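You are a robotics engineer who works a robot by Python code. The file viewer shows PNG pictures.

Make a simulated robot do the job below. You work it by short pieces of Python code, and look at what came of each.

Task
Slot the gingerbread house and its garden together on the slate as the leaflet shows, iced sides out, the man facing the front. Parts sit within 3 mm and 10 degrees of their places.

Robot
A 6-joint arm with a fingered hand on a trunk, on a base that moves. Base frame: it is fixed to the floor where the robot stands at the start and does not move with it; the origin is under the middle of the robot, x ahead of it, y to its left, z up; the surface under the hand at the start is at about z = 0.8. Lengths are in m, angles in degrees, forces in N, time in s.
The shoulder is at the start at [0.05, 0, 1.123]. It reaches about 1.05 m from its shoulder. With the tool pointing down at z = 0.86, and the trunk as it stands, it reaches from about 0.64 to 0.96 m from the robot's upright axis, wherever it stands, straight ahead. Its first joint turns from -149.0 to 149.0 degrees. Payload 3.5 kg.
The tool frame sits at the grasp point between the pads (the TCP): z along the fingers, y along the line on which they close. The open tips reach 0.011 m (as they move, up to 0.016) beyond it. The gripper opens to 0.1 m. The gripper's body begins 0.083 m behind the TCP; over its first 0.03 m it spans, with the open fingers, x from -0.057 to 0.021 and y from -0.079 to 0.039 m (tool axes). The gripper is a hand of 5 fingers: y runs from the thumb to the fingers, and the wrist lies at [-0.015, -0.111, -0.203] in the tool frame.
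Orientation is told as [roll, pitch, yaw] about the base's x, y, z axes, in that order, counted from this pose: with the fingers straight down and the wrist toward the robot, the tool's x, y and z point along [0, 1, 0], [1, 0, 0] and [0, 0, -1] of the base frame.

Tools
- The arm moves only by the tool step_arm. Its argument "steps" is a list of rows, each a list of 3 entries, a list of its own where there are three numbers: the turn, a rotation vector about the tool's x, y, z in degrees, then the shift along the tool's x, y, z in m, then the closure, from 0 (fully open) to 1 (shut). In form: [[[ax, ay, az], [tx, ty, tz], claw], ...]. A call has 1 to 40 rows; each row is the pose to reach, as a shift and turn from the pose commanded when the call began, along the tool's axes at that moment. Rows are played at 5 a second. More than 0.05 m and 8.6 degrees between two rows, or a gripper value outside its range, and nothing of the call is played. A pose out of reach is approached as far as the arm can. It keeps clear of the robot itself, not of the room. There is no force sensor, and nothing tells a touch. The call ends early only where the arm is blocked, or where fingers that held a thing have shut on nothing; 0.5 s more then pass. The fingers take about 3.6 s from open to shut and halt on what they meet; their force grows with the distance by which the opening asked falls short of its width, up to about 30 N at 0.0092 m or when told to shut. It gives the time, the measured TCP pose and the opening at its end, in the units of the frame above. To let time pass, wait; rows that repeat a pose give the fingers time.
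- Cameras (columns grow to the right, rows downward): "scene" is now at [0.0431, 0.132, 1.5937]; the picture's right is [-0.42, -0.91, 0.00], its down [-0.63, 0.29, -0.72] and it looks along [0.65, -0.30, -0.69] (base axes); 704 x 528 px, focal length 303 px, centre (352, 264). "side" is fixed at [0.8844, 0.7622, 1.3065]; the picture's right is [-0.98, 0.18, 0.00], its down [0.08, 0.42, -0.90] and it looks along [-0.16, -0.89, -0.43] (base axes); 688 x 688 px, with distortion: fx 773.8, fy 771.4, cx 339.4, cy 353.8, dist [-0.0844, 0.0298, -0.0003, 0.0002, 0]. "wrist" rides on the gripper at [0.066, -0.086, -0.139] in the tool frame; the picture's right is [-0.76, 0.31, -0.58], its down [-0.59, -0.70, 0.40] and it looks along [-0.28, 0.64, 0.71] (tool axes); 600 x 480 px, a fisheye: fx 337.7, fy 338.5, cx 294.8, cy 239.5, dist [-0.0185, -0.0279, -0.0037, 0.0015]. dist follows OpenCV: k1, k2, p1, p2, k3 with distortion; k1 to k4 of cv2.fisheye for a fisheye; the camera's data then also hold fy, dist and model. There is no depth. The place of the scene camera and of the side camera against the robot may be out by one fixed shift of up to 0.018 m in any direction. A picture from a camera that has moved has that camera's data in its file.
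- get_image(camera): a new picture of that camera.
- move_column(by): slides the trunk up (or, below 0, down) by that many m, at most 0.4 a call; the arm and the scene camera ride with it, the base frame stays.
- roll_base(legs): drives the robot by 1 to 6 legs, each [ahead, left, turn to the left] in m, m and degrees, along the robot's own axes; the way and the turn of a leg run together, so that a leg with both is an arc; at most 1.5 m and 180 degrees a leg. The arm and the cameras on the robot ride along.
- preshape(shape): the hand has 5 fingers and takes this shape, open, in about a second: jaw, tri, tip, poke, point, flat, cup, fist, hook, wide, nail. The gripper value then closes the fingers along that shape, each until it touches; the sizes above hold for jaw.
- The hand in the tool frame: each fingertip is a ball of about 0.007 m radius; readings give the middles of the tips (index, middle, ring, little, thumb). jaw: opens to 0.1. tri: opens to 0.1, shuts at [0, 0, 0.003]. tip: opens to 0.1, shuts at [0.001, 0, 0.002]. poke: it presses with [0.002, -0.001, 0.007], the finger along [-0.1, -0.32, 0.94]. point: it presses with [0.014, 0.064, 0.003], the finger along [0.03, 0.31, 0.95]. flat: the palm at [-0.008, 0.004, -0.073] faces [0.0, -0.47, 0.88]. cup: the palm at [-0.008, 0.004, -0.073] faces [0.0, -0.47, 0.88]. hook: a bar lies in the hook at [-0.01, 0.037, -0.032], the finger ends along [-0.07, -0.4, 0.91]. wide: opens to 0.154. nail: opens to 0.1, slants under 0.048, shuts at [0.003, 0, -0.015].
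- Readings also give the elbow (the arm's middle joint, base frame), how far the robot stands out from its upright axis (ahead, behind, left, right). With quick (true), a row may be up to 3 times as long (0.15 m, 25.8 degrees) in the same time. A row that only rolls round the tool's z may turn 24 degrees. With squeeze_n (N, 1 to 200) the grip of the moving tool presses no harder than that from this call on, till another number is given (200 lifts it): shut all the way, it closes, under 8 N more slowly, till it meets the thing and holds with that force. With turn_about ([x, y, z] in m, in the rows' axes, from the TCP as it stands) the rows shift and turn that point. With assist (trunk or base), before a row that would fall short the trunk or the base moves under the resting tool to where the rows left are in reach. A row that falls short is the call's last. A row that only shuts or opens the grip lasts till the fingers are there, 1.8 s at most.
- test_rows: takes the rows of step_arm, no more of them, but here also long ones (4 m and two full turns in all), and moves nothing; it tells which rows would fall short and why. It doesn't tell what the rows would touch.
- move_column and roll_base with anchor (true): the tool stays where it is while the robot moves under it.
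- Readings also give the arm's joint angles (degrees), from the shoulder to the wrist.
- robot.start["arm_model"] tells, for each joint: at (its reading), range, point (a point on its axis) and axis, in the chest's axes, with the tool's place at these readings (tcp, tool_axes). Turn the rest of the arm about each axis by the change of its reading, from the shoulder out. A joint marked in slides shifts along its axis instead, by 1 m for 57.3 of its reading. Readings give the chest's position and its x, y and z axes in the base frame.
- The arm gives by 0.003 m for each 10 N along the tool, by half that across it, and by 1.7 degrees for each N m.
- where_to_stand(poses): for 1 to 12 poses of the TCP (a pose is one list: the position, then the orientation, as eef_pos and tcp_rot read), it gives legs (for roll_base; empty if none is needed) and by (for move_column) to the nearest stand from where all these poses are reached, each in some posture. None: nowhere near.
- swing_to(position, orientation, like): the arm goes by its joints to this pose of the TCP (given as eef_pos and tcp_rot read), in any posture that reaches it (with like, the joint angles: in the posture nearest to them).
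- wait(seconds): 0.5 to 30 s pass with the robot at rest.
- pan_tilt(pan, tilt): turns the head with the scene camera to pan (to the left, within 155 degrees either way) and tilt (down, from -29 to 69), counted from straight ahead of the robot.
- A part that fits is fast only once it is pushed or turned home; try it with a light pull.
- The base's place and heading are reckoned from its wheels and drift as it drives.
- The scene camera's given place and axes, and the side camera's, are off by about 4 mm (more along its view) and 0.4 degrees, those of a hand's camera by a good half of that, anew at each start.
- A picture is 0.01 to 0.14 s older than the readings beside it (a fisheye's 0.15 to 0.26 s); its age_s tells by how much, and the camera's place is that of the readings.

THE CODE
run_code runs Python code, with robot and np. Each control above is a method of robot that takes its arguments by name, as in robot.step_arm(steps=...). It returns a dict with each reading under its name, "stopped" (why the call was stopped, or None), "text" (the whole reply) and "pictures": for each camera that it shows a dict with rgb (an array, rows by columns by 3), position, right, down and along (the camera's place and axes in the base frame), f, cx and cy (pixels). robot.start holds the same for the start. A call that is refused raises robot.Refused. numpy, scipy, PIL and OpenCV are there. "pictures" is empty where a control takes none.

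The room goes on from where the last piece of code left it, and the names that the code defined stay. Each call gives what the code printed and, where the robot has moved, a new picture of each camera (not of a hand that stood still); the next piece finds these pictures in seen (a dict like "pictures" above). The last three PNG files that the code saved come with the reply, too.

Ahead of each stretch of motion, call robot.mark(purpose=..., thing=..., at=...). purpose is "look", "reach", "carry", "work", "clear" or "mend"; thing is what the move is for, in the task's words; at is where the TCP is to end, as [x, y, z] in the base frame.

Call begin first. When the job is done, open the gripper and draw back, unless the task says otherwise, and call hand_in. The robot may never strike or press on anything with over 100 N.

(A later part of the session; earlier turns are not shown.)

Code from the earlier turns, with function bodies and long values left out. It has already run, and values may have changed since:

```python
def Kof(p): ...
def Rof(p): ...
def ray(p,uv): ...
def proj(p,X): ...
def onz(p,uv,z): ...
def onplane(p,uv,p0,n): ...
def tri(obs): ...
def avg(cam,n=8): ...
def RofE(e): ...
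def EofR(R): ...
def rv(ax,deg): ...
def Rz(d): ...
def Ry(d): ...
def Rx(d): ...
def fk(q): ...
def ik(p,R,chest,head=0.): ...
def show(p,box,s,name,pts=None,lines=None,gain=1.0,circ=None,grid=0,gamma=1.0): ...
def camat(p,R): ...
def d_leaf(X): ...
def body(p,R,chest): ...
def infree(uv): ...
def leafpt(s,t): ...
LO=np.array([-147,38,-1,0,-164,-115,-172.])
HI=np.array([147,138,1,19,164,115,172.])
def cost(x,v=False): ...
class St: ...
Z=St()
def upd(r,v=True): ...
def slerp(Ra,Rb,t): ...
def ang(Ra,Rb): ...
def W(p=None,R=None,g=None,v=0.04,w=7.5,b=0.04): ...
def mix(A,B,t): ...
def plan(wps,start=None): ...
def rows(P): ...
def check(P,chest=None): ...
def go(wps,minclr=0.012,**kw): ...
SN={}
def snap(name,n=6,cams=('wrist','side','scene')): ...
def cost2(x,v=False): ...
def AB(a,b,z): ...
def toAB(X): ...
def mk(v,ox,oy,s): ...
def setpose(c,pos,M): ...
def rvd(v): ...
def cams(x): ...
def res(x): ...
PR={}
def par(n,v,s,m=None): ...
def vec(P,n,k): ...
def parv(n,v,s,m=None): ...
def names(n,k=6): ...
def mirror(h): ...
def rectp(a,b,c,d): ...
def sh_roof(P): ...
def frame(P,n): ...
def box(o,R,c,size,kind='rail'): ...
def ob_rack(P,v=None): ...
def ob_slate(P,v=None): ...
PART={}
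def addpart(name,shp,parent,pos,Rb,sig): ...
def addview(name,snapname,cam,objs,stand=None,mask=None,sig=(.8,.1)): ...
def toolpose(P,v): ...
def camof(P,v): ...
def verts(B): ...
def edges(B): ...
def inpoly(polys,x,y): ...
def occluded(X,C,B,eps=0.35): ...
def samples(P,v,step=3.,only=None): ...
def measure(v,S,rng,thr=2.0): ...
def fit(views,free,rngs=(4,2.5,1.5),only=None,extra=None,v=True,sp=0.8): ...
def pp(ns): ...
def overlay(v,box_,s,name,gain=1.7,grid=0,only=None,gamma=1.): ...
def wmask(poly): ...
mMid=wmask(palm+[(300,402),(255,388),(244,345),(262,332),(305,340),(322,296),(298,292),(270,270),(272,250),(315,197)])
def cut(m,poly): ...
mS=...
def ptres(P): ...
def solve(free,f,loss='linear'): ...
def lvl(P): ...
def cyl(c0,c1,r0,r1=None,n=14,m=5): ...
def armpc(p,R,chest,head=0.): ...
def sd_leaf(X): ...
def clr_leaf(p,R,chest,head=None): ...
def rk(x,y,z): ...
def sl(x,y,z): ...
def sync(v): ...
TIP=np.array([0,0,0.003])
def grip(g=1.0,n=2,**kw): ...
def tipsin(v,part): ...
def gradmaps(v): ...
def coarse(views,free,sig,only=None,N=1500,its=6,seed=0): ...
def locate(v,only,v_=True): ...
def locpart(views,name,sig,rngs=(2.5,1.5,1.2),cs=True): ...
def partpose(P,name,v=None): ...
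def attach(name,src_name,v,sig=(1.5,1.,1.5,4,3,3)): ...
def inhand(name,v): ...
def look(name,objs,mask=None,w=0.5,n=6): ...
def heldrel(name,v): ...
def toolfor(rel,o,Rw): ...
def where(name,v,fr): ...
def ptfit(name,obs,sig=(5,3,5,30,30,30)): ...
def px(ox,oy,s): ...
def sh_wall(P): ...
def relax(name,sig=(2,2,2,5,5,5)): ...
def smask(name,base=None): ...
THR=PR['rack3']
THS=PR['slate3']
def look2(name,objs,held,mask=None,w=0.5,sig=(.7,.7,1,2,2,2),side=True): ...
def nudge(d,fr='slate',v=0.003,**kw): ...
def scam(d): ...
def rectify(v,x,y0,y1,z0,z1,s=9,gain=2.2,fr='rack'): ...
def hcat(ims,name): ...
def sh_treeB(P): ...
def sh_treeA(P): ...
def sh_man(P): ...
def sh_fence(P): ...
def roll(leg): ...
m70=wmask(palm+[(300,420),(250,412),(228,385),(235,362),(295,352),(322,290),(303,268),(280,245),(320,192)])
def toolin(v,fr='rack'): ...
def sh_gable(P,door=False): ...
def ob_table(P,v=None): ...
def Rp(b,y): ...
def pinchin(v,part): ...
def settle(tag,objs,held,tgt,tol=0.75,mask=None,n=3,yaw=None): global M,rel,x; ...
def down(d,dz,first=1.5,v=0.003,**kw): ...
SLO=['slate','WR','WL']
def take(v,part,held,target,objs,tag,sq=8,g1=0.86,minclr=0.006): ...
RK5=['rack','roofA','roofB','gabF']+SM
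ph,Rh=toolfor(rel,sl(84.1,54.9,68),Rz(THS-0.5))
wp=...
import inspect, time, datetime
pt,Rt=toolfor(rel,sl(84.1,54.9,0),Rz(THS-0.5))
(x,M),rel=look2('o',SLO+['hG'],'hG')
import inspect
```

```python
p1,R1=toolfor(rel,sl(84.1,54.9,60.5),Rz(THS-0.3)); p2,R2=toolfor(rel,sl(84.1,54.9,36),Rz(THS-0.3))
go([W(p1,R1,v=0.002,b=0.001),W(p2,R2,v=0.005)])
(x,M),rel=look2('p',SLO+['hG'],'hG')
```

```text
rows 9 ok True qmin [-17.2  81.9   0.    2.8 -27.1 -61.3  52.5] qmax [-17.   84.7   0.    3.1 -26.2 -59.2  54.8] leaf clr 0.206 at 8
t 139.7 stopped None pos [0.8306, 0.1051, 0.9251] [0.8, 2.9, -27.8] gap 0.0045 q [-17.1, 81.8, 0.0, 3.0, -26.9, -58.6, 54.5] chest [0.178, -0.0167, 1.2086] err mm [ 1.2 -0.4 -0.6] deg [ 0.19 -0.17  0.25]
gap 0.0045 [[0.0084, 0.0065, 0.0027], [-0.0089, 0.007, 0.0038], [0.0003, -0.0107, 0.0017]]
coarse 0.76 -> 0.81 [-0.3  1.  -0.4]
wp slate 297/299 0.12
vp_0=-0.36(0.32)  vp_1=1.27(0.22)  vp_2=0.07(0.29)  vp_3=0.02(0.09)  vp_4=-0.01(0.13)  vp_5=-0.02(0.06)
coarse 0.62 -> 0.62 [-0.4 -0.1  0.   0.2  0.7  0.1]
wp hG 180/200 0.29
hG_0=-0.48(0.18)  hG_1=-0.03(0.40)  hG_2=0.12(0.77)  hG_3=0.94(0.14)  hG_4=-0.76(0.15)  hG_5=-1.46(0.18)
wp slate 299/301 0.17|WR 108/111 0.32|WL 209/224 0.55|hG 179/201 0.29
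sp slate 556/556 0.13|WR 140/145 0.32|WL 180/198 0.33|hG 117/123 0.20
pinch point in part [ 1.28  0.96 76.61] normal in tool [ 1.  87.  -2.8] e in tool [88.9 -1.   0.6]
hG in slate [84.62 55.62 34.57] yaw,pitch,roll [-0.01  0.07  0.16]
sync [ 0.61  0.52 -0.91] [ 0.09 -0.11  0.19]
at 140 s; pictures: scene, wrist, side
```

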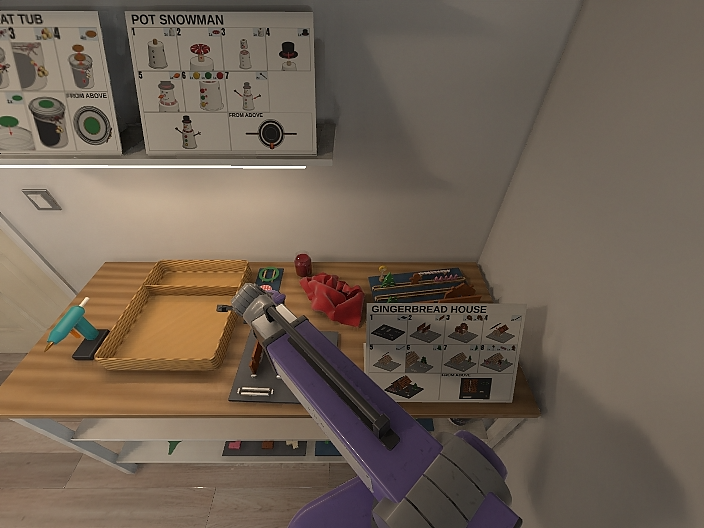

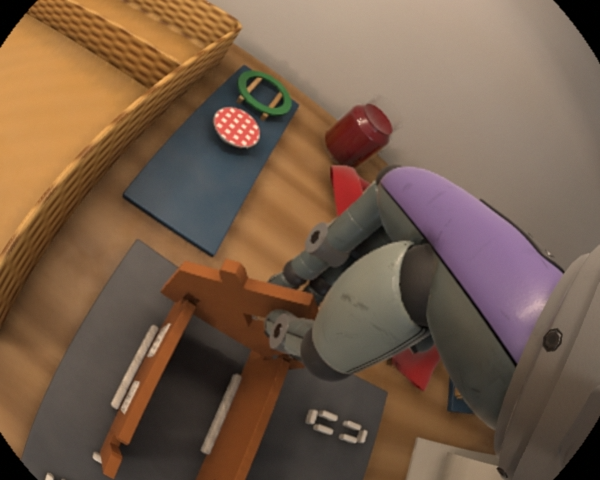

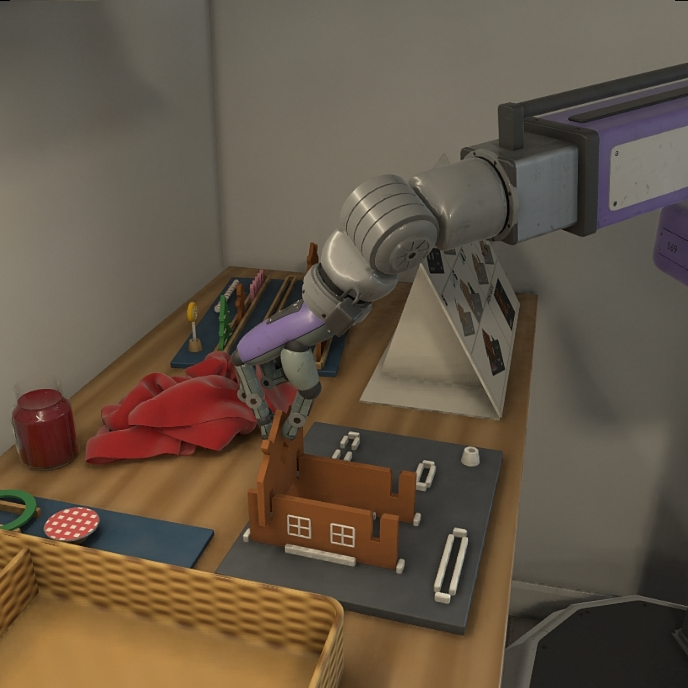

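```python
down([-0.4,-0.6],34.7,v=0.005)
(x,M),rel=look2('q',SLO+['hG'],'hG',w=0)
```

```text
rows 10 ok True qmin [-17.1  78.2   0.    3.1 -28.2 -58.9  54.7] qmax [-17.1  81.8   0.    3.4 -27.1 -55.6  56.7] leaf clr 0.197 at 9
t 142.5 stopped None pos [0.83, 0.1044, 0.8897] [0.8, 2.9, -27.7] gap 0.0087 q [-17.0, 78.1, 0.0, 3.3, -28.0, -55.2, 56.4] chest [0.1779, -0.0167, 1.2086] err mm [ 0.7 -1.3 -0.4] deg [ 0.1  -0.05  0.16]
gap 0.0087 [[0.0084, 0.0065, 0.0027], [-0.0088, 0.0074, 0.0027], [0.0003, -0.0107, 0.0017]]
coarse 0.77 -> 0.82 [-1.2  0.8  0.6]
wq slate 330/333 0.14
vq_0=-1.23(0.24)  vq_1=1.06(0.16)  vq_2=1.35(0.23)  vq_3=0.04(0.08)  vq_4=0.00(0.12)  vq_5=-0.04(0.05)
coarse 0.61 -> 0.63 [-0.2  0.1  0.1 -0.3  0.5  0.4]
wq hG 164/180 0.19
hG_0=-0.62(0.20)  hG_1=0.22(0.48)  hG_2=0.36(0.91)  hG_3=0.66(0.16)  hG_4=-0.18(0.18)  hG_5=-1.29(0.20)
wq slate 331/333 0.17|WR 84/85 0.36|WL 199/253 0.66|hG 162/179 0.20
sq slate 542/542 0.14|WR 132/134 0.35|WL 183/197 0.37|hG 92/97 0.23
pinch point in part [ 1.1   1.08 76.8 ] normal in tool [ 0.8 86.8 -3.1] e in tool [89.2 -0.8  0. ]
hG in slate [84.83 55.27  0.69] yaw,pitch,roll [-0.2  -0.26  0.75]
sync [-0.21 -0.38  1.02] [ 0.03 -0.04  0.07]
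at 143 s; pictures: scene, wrist, side
```

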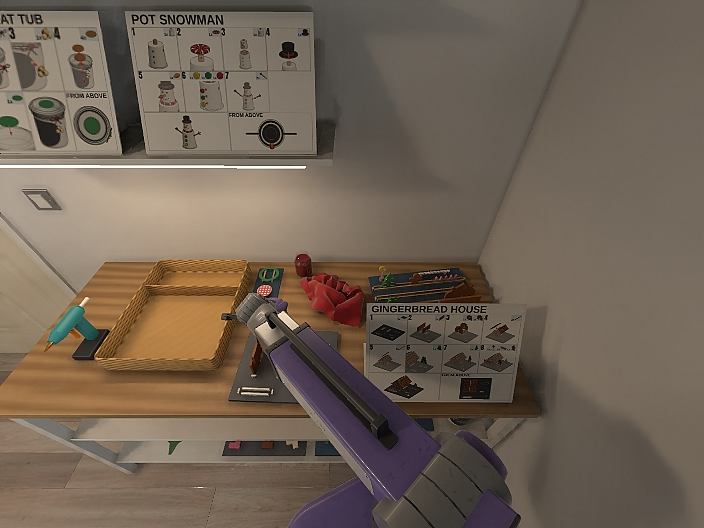

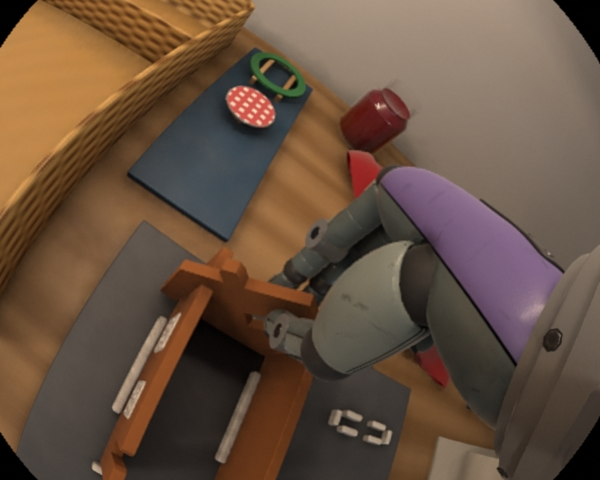

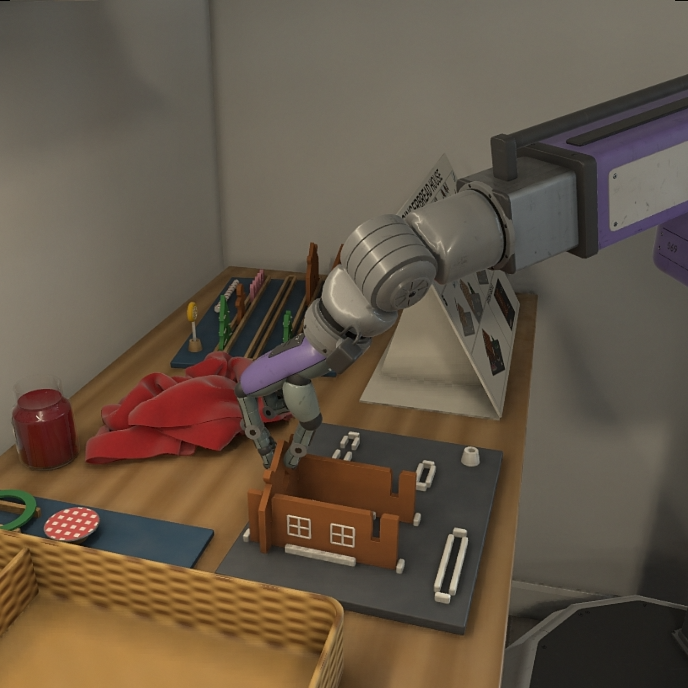

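```python
overlay('sq',(220,400,440,600),5,'o1.png',1.5)
overlay('wq',(80,220,380,480),4,'o2.png',1.5)
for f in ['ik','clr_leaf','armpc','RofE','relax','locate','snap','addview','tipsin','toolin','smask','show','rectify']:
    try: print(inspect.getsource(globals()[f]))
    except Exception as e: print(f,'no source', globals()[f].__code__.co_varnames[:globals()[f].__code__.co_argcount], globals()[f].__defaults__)
print(LO,HI)
```

```text
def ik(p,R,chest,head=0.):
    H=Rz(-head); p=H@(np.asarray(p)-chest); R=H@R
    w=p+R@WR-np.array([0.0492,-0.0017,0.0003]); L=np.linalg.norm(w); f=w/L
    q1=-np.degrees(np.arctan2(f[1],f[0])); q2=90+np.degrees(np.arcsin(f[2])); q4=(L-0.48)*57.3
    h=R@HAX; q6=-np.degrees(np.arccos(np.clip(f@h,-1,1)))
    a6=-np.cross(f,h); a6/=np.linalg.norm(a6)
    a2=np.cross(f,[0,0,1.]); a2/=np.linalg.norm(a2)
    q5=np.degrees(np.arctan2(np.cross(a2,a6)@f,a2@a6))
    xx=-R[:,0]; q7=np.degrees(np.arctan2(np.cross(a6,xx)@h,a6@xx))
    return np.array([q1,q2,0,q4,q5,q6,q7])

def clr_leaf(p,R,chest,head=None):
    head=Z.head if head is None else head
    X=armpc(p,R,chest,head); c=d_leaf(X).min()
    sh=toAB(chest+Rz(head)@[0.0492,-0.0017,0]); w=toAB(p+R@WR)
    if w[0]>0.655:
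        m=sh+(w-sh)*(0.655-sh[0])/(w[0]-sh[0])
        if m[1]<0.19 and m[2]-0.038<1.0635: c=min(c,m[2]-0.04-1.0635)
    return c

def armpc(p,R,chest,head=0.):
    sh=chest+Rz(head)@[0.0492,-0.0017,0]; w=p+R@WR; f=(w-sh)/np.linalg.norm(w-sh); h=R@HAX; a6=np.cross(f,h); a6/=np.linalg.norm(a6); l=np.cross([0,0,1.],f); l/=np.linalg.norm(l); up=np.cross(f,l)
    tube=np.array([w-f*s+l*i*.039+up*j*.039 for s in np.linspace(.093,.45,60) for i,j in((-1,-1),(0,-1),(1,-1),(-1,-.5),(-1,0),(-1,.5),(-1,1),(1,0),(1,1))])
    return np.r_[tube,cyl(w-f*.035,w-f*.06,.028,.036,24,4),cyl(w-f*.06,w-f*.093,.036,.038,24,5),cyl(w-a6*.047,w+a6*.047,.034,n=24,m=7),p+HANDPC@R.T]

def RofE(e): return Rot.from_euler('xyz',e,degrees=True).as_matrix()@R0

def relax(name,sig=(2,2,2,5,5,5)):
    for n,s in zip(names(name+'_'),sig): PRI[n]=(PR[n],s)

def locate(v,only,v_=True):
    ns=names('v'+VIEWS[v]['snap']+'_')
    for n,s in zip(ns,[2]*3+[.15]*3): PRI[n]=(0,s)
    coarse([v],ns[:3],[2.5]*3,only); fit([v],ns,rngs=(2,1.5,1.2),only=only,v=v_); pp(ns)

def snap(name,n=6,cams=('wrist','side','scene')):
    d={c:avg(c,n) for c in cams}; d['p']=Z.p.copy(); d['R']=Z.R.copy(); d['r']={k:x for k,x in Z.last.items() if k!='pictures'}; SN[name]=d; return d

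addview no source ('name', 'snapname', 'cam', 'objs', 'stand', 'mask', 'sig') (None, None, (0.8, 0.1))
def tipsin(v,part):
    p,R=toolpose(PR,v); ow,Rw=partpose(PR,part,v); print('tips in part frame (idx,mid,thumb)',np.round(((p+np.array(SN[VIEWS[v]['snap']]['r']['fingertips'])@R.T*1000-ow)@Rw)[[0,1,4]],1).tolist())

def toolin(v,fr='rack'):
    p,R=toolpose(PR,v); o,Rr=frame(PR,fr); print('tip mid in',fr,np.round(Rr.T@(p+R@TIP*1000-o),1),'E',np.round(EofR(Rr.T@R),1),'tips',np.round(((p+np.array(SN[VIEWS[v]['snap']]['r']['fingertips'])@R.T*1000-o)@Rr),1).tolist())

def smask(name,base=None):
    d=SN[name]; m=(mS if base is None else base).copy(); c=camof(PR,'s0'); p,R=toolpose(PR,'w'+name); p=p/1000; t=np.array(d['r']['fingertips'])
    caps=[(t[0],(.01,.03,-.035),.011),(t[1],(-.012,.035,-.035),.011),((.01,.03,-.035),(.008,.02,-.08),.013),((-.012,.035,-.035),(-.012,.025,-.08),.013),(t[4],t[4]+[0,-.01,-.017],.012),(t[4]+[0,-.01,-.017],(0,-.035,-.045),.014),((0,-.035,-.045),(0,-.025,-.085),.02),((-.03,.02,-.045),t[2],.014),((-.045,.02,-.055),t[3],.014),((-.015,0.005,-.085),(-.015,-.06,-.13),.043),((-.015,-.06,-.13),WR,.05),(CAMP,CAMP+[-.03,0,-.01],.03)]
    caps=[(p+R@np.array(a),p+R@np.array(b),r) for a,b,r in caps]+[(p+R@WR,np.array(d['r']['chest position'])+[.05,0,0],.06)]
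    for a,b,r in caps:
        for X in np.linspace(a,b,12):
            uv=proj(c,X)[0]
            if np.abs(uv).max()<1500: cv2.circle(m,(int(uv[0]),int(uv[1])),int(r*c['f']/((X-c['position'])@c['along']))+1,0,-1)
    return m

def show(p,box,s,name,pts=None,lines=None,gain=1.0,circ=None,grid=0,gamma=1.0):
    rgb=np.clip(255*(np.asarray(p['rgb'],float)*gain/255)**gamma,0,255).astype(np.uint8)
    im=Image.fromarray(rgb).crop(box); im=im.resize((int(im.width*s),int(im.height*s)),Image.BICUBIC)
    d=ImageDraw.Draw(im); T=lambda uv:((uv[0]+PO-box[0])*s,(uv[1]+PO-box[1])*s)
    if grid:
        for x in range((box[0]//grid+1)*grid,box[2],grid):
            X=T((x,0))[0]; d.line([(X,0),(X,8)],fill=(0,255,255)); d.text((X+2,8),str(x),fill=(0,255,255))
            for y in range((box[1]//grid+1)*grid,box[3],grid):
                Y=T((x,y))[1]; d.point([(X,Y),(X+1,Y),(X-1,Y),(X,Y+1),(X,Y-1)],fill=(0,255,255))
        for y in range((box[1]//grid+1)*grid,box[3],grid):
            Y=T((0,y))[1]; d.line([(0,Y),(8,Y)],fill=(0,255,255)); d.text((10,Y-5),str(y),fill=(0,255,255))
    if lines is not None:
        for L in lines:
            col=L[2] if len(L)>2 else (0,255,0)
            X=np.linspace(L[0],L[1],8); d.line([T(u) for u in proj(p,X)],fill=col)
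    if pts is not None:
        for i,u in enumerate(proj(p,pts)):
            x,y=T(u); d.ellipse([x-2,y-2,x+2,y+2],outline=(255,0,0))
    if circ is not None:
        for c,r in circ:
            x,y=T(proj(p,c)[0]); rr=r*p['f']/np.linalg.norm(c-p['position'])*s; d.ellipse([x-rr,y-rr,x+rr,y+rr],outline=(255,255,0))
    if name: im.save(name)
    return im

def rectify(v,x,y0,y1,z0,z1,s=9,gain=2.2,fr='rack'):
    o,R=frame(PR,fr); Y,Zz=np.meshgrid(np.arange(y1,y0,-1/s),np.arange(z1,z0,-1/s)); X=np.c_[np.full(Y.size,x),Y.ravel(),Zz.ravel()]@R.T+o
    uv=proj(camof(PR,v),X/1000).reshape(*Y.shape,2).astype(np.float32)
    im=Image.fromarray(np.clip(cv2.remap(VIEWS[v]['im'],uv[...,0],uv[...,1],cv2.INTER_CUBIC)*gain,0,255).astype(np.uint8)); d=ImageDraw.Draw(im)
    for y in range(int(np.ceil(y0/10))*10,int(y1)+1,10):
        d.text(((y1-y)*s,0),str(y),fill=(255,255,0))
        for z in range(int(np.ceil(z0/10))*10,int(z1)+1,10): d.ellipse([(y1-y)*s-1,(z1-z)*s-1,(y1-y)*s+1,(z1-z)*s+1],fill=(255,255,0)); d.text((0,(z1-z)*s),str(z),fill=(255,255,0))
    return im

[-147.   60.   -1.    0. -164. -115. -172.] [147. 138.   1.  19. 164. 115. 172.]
at 143 s; pictures: o1.png, o2.png
```

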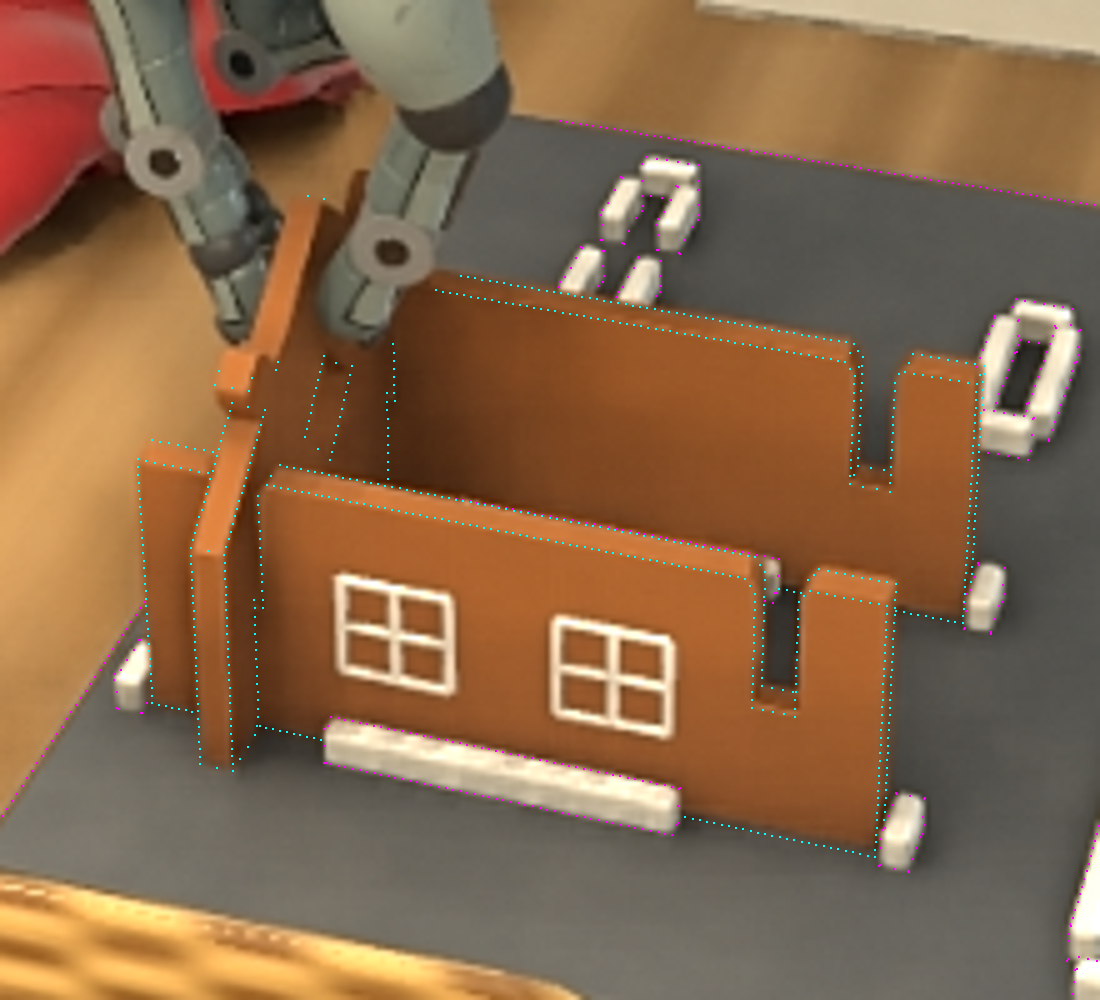

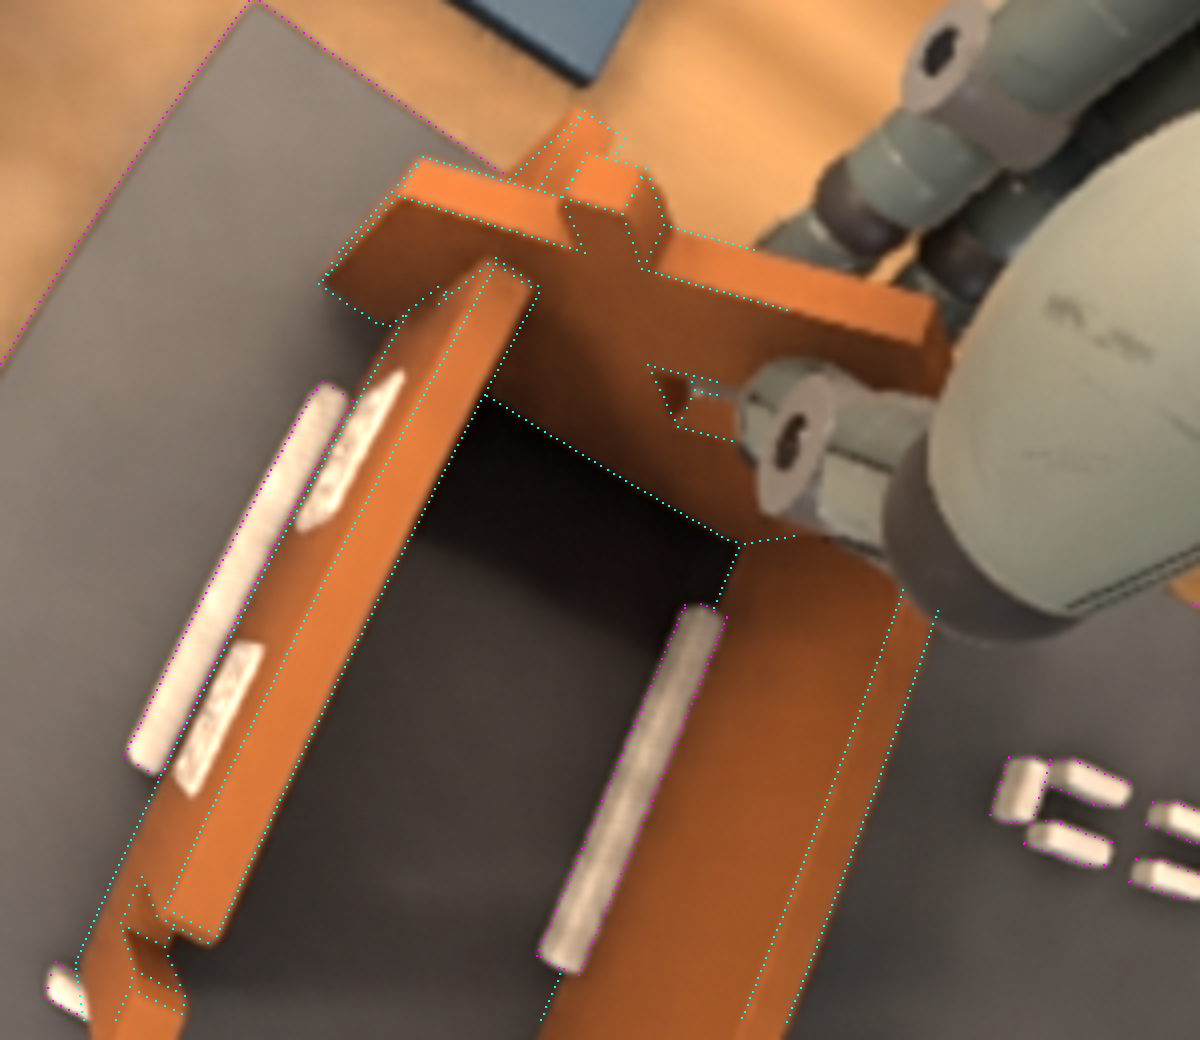

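```python
print(list(SN.keys()))
pg=rk(-44.8,-115.5,88); Rg=RofE([0,3.5,THR])
wps=[W(Z.p+[0,0,0.04],g=0.72,v=0.015,b=0.015),W(AB(0.85,0.25,0.99),RofE([0,5,-22]),b=0.06),W(rk(-44.8,-115.5,150),Rg,b=0.025),W(pg-Rg@TIP,Rg,v=0.012)]
P=plan(wps,(Z.p,Z.R,0.77)); check(P)
print(toAB(Z.p),toAB(pg))
for b in (2,3,4,5): 
    R_=RofE([0,b,THR]); print(b,clr_leaf(rk(-44.8,-115.5,77)-R_@TIP,R_,Z.chest),ik(rk(-44.8,-115.5,77)-R_@TIP,R_,Z.chest))
show(SN['q']['scene'],(355,295,535,410),7,'lf.png',gain=1.6)
print(PART['gabF'][0] if isinstance(PART['gabF'][0],str) else type(PART['gabF'][0]))
print({k:round(v,1) for k,v in PR.items() if not k.startswith('v') and '_' not in k})
```

```text
['0', '1', 'A', 'B', 'C', 'D', 'E', 'F', 'G', 'H', 'I', 'J', 'K', 'L', 'M', 'N', 'O', 'P', 'Q', 'R', 'S', 'T', 'U', 'V', 'W', 'X', 'Y', 'Z', 'a', 'b', 'c', 'd', 'e', 'f', 'g', 'h', 'i', 'j', 'k', 'l', 'm', 'n', 'o', 'p', 'q']
rows 27 ok True qmin [-17.1  78.6   0.    2.8 -28.  -59.9 -46.1] qmax [ 53.6  88.9   0.    9.6  23.7 -55.6  56.4] leaf clr 0.024 at 26
[0.707  0.4458 0.8911] [ 0.8695 -0.198   0.8966]
2 0.011492159503239077 [ 53.9442  79.8542   0.       9.4455  25.5874 -53.6031 -47.8317]
3 0.013471668203862416 [ 53.744   80.0548   0.       9.5929  24.5208 -54.3781 -46.9709]
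4 0.015654693511865977 [ 53.544   80.2487   0.       9.7432  23.4833 -55.1627 -46.1411]
5 0.01747156266759299 [ 53.3443  80.4358   0.       9.8963  22.4739 -55.956  -45.3415]
gabF
{'t': np.float64(6.9), 'wL': np.float64(150.0), 'wH': np.float64(60.0), 'sc': np.float64(54.0), 'sw': np.float64(8.4), 'whs': np.float64(30.0), 'gw': np.float64(56.0), 'gh': np.float64(52.3), 'ga': np.float64(99.5), 'gc': np.float64(38.0), 'gsw': np.float64(8.4), 'ghs': np.float64(31.9), 'td': np.float64(39.9), 'tw': np.float64(8.1), 'th': np.float64(12.1), 'dw': np.float64(11.3), 'dh': np.float64(28.2), 'ww': np.float64(13.4), 'w0': np.float64(37.0), 'w1': np.float64(66.2), 'rL': np.float64(150.0), 'rH': np.float64(84.1), 'rc': np.float64(54.0), 'hw': np.float64(9.4), 'hd': np.float64(36.9), 'hh': np.float64(10.8), 'rkT': np.float64(8.0), 'rkW': np.float64(249.4), 'rkL': np.float64(379.6), 'rkx': np.float64(-95.0), 'rkdx': np.float64(50.1), 'rkc': np.float64(7.2), 'rkw': np.float64(5.8), 'rkl': np.float64(359.9), 'rkh': np.float64(10.4), 'rks': np.float64(183.9), 'rksl': np.float64(13.4), 'slT': np.float64(10.0), 'slW': np.float64(240.0), 'slL': np.float64(300.0), 'iw': np.float64(5.7), 'ih': np.float64(8.7), 'ic': np.float64(7.1), 'hy': np.float64(55.0), 'hx': np.float64(30.0), 'hc': np.float64(38.0), 'il': np.float64(71.6), 'hs': np.float64(78.8), 'isl': np.float64(13.5), 'fx': np.float64(-95.1), 'fy': np.float64(75.0), 'fl': np.float64(79.6), 'fs': np.float64(48.6), 'mx': np.float64(-40.0), 'my': np.float64(-65.0), 'ml': np.float64(34.8), 'ms': np.float64(23.0), 'tx': np.float64(60.0), 'ty': np.float64(-90.0), 'ts': np.float64(33.8), 'tc': np.float64(16.6), 'tl': np.float64(17.9), 'sf': np.float64(-0.2), 'rack0': np.float64(780.4), 'rack1': np.float64(-449.1), 'rack2': np.float64(808.6), 'rack3':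 np.float64(-16.6), 'slate0': np.float64(727.7), 'slate1': np.float64(94.7), 'slate2': np.float64(810.6), 'slate3': np.float64(-26.9), 'side0': np.float64(-0.7), 'side1': np.float64(-5.6), 'side2': np.float64(7.9), 'side3': np.float64(-0.0), 'side4': np.float64(-0.1), 'side5': np.float64(-0.3), 'scene0': np.float64(-4.5), 'scene1': np.float64(-5.1), 'scene2': np.float64(14.0), 'scene3': np.float64(-0.0), 'scene4': np.float64(-0.1), 'scene5': np.float64(-0.2), 'he0': np.float64(0.3), 'he1': np.float64(0.5), 'he2': np.float64(0.5), 'he3': np.float64(-0.2), 'he4': np.float64(0.0), 'he5': np.float64(0.0), 'wi0': np.float64(0.0), 'wi1': np.float64(-0.1), 'wi2': np.float64(0.3), 'wi3': np.float64(-0.1), 'ch': 2.0, 'cd': 3.0, 'gch': 2.0, 'tb': np.float64(0.1), 'da': np.float64(42.4), 'ta': 469, 'tyaw': -25.0, 'tT': 30.0}
at 143 s; pictures: lf.png
```

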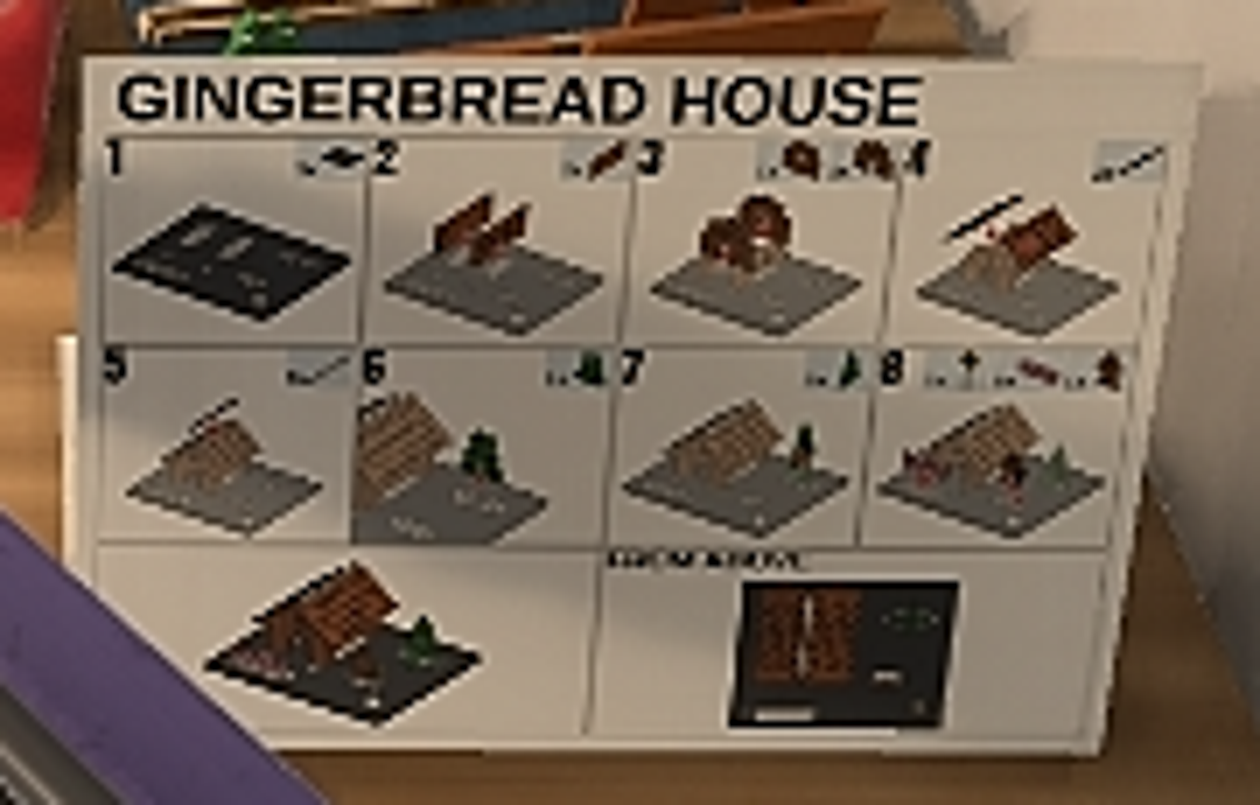

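```python
robot.mark(purpose='clear',thing='back gable',at=(Z.p+[0,0,0.04]).tolist())
grip(0.77,1)
snap('r',4,('wrist','side'))
Rg=RofE([0,2.5,THR]); pg=rk(-44.8,-115.5,85)-Rg@TIP
robot.mark(purpose='reach',thing='front gable',at=pg.tolist())
go([W(Z.p+[0,0,0.045],g=0.72,v=0.015,b=0.015),W(AB(0.85,0.25,0.99),RofE([0,5,-22]),b=0.06),W(rk(-44.8,-115.5,150),Rg,b=0.025),W(pg,Rg,v=0.012)])
look('s',RK5,mask=m70)
relax('gabF',[1,2,.5,1,3,1]); locpart(['ws'],'gabF',[.7,.7,0,0,1.5,.5]); tipsin('ws','gabF'); print(pinchin('ws','gabF')[0]); toolin('ws')
overlay('ws',(0,0,600,480),2,'o1.png',1.7)
```

```text
t 144.2 stopped None pos [0.8299, 0.1042, 0.8895] [0.8, 2.9, -27.8] gap 0.0248 q [-17.0, 78.1, 0.0, 3.3, -28.0, -55.2, 56.4] chest [0.1779, -0.0167, 1.2086] err mm [ 0.8 -1.1 -1.6] deg [ 0.07 -0.01 -0.02]
[[0.0085, 0.0178, 0.0022], [-0.0076, 0.0176, 0.004], [-0.0238, -0.0154, -0.0424], [-0.0332, -0.016, -0.0498], [-0.0009, -0.0192, 0.0034]]
rows 28 ok True qmin [-17.1  78.6   0.    2.8 -28.  -59.4 -47. ] qmax [ 53.8  88.9   0.    9.4  24.8 -54.6  56.4] leaf clr 0.019 at 27
t 150.8 stopped None pos [0.7052, -0.5473, 0.8961] [-0.1, 2.8, -16.7] gap 0.0266 q [53.6, 80.6, 0.0, 9.4, 24.5, -54.7, -46.9] chest [0.1782, -0.0182, 1.2102] err mm [ 0.7 -0.4 -0.5] deg [-0.01  0.32 -0.06]
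gap 0.0266 [[0.0088, 0.0205, 0.0043], [-0.0081, 0.0211, 0.0044], [-0.0003, -0.0222, 0.0034]]
coarse 0.48 -> 0.68 [-1.2  1.1 -0.2]
ws rack 740/756 0.18|roofA 66/79 0.26|roofB 143/146 0.26|gabF 173/198 0.36
vs_0=-1.59(0.05)  vs_1=1.13(0.08)  vs_2=-0.10(0.13)  vs_3=-0.05(0.05)  vs_4=-0.13(0.03)  vs_5=0.01(0.03)
coarse 0.64 -> 0.65 [-0.2 -0.1 -0.   0.2]
ws gabF 169/197 0.18
gabF_0=-45.01(0.30)  gabF_1=-114.99(0.18)  gabF_2=0.05(0.37)  gabF_3=0.17(0.15)  gabF_4=-0.04(0.21)  gabF_5=0.14(0.18)
tips in part frame (idx,mid,thumb) [[18.8, 9.3, 82.1], [19.3, -7.6, 82.0], [-23.8, 0.3, 85.1]]
[-1.6587  0.5475 84.1045]
tip mid in rack [ -46.7 -114.7   84.5] E [-0.2  2.7  0. ] tips [[-26.3, -105.9, 82.2], [-25.7, -122.8, 82.1], [-61.1, -138.7, 129.0], [-59.7, -147.0, 136.4], [-68.9, -115.0, 85.1]]
at 151 s; pictures: scene, wrist, side, o1.png
```

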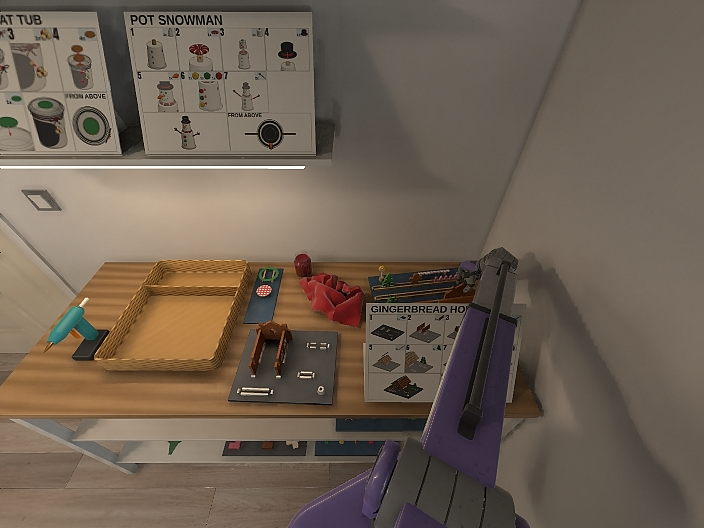

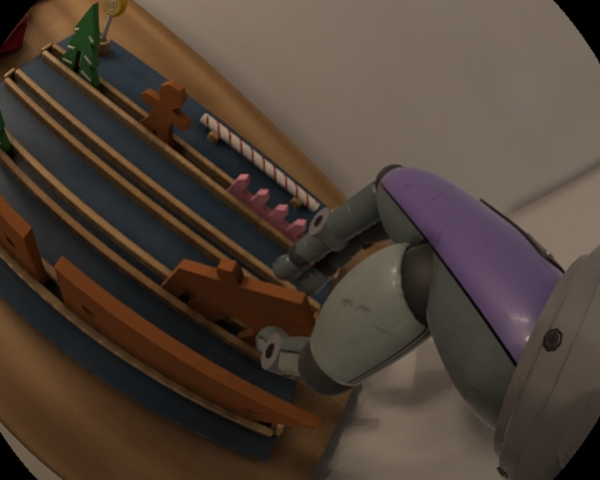

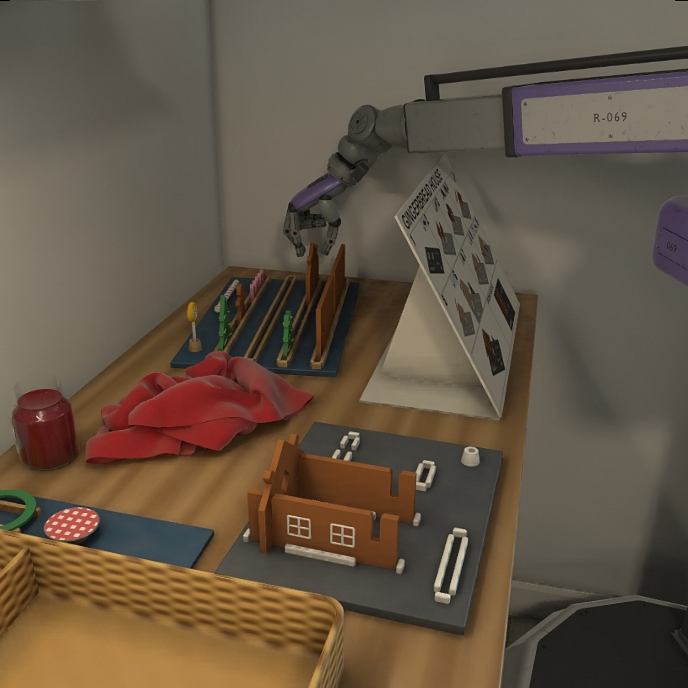

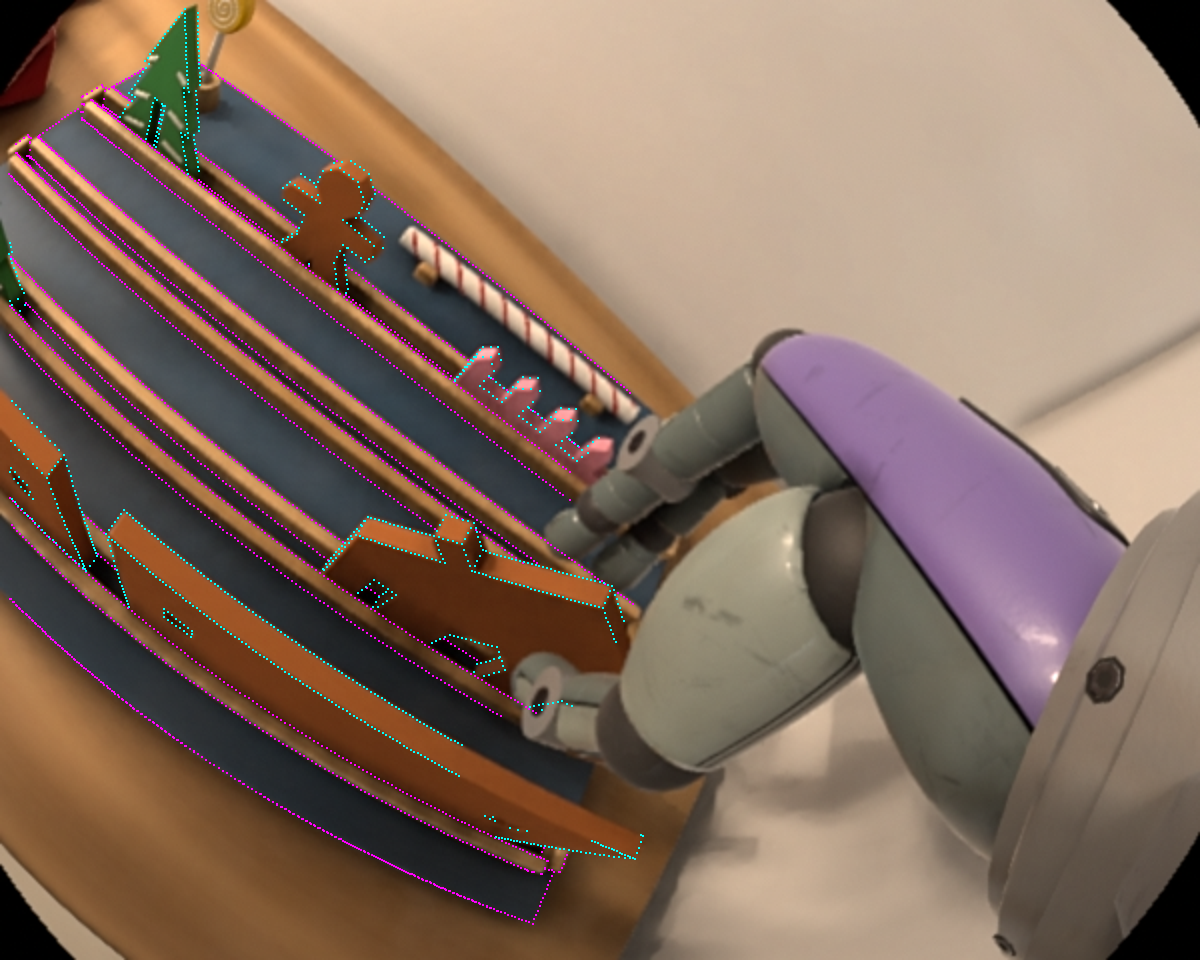

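```python
take('ws','gabF','hF',(0.5,0,77),RK5,'t')
addpart('GB','gabB','slate',(84.8,55.2,0),np.eye(3),(1,1,.5,1,1,1))
SLO=['slate','WR','WL','GB']
for n_ in ('WR','WL'): relax(n_,[.5,.7,.3,.5,1.5,.5])
addview('wr','r','wrist',SLO,None,mMid); locate('wr',['slate'])
addview('ss','s','side',SLO,None,mS); addview('st','t','side',SLO,None,mS)
fit(['wr','ss','st'],names('vr_')+names('WR_')+names('WL_')+names('GB_'),rngs=(1.5,1.2))
for n_ in SLO[1:]: where(n_,'wr','slate')
show(SN['t']['side'],(250,170,390,330),6,'o1.png',gain=2)
```

```text
sync [-1.6   1.33 -0.54] [-0.12  0.24  0.02]
rows 5 ok True qmin [ 53.7  79.9   0.    9.3  24.6 -54.4 -47.2] qmax [ 53.7  80.4   0.    9.5  24.7 -53.9 -47. ] leaf clr 0.014 at 4
t 153.7 stopped None pos [0.705, -0.5479, 0.8886] [-0.1, 2.8, -16.7] gap 0.0159 q [53.7, 80.0, 0.0, 9.6, 24.7, -54.1, -47.3] chest [0.1782, -0.0182, 1.2102] err mm [ 0.2 -1.2 -0.3] deg [ 0.11  0.07 -0.08]
t 155.5 stopped None pos [0.7051, -0.548, 0.8885] [-0.1, 2.8, -16.7] gap 0.0053 q [53.7, 79.9, 0.0, 9.6, 24.8, -54.1, -47.4] chest [0.1783, -0.0182, 1.2102] err mm [ 0.3 -1.3 -0.4] deg [ 0.11  0.07 -0.08]
[[0.0087, 0.0078, 0.0016], [-0.0099, 0.008, 0.0035], [-0.0233, -0.0185, -0.0503], [-0.0314, -0.0178, -0.0588], [0.0001, -0.0095, 0.0021]]
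gap 0.0053 [[0.0087, 0.0078, 0.0016], [-0.0099, 0.008, 0.0035], [0.0001, -0.0095, 0.0021]]
coarse 0.53 -> 0.67 [-0.9  0.7 -0.8]
wt rack 695/702 0.14|roofA 64/72 0.27|roofB 194/197 0.18|gabF 120/169 0.66
vt_0=-1.09(0.05)  vt_1=0.36(0.07)  vt_2=-1.07(0.15)  vt_3=-0.00(0.05)  vt_4=-0.17(0.03)  vt_5=0.00(0.03)
coarse 0.59 -> 0.63 [-0.1 -0.4 -0.3  0. ]
wt gabF 141/168 0.19
gabF_0=-45.41(0.27)  gabF_1=-115.15(0.20)  gabF_2=0.16(0.46)  gabF_3=-0.01(0.16)  gabF_4=-0.35(0.23)  gabF_5=0.19(0.20)
tips in part frame (idx,mid,thumb) [[8.0, 7.6, 77.0], [8.0, -11.0, 75.1], [-9.4, -0.9, 77.4]]
pinch point in part [ 0.07 -1.03 75.98] normal in tool [ 0.2 87.  -3. ] e in tool [89.8 -0.2 -0.1]
sync [-1.47 -0.55 -1.21] [ 0.04 -0.04 -0.  ]
coarse 0.79 -> 0.82 [-1.2  0.4  0.1]
wr slate 313/318 0.14
vr_0=-1.19(0.24)  vr_1=0.60(0.16)  vr_2=0.37(0.23)  vr_3=0.05(0.08)  vr_4=-0.01(0.12)  vr_5=-0.01(0.05)
wr slate 314/319 0.13|WR 56/56 0.30|WL 246/253 0.13|GB 178/215 0.20
ss slate 559/560 0.14|WR 141/144 0.13|WL 180/196 0.13|GB 137/144 0.18
st slate 560/560 0.14|WR 140/144 0.13|WL 180/196 0.13|GB 138/144 0.19
WR in slate [29.72 16.72  0.15] yaw,pitch,roll [-90.24  -0.1   -0.04]
WL in slate [30.27 92.58  0.28] yaw,pitch,roll [90.25 -0.1   0.04]
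GB in slate [84.93 54.31  0.05] yaw,pitch,roll [-0.27 -0.11  0.15]
at 155 s; pictures: scene, wrist, side, o1.png
```

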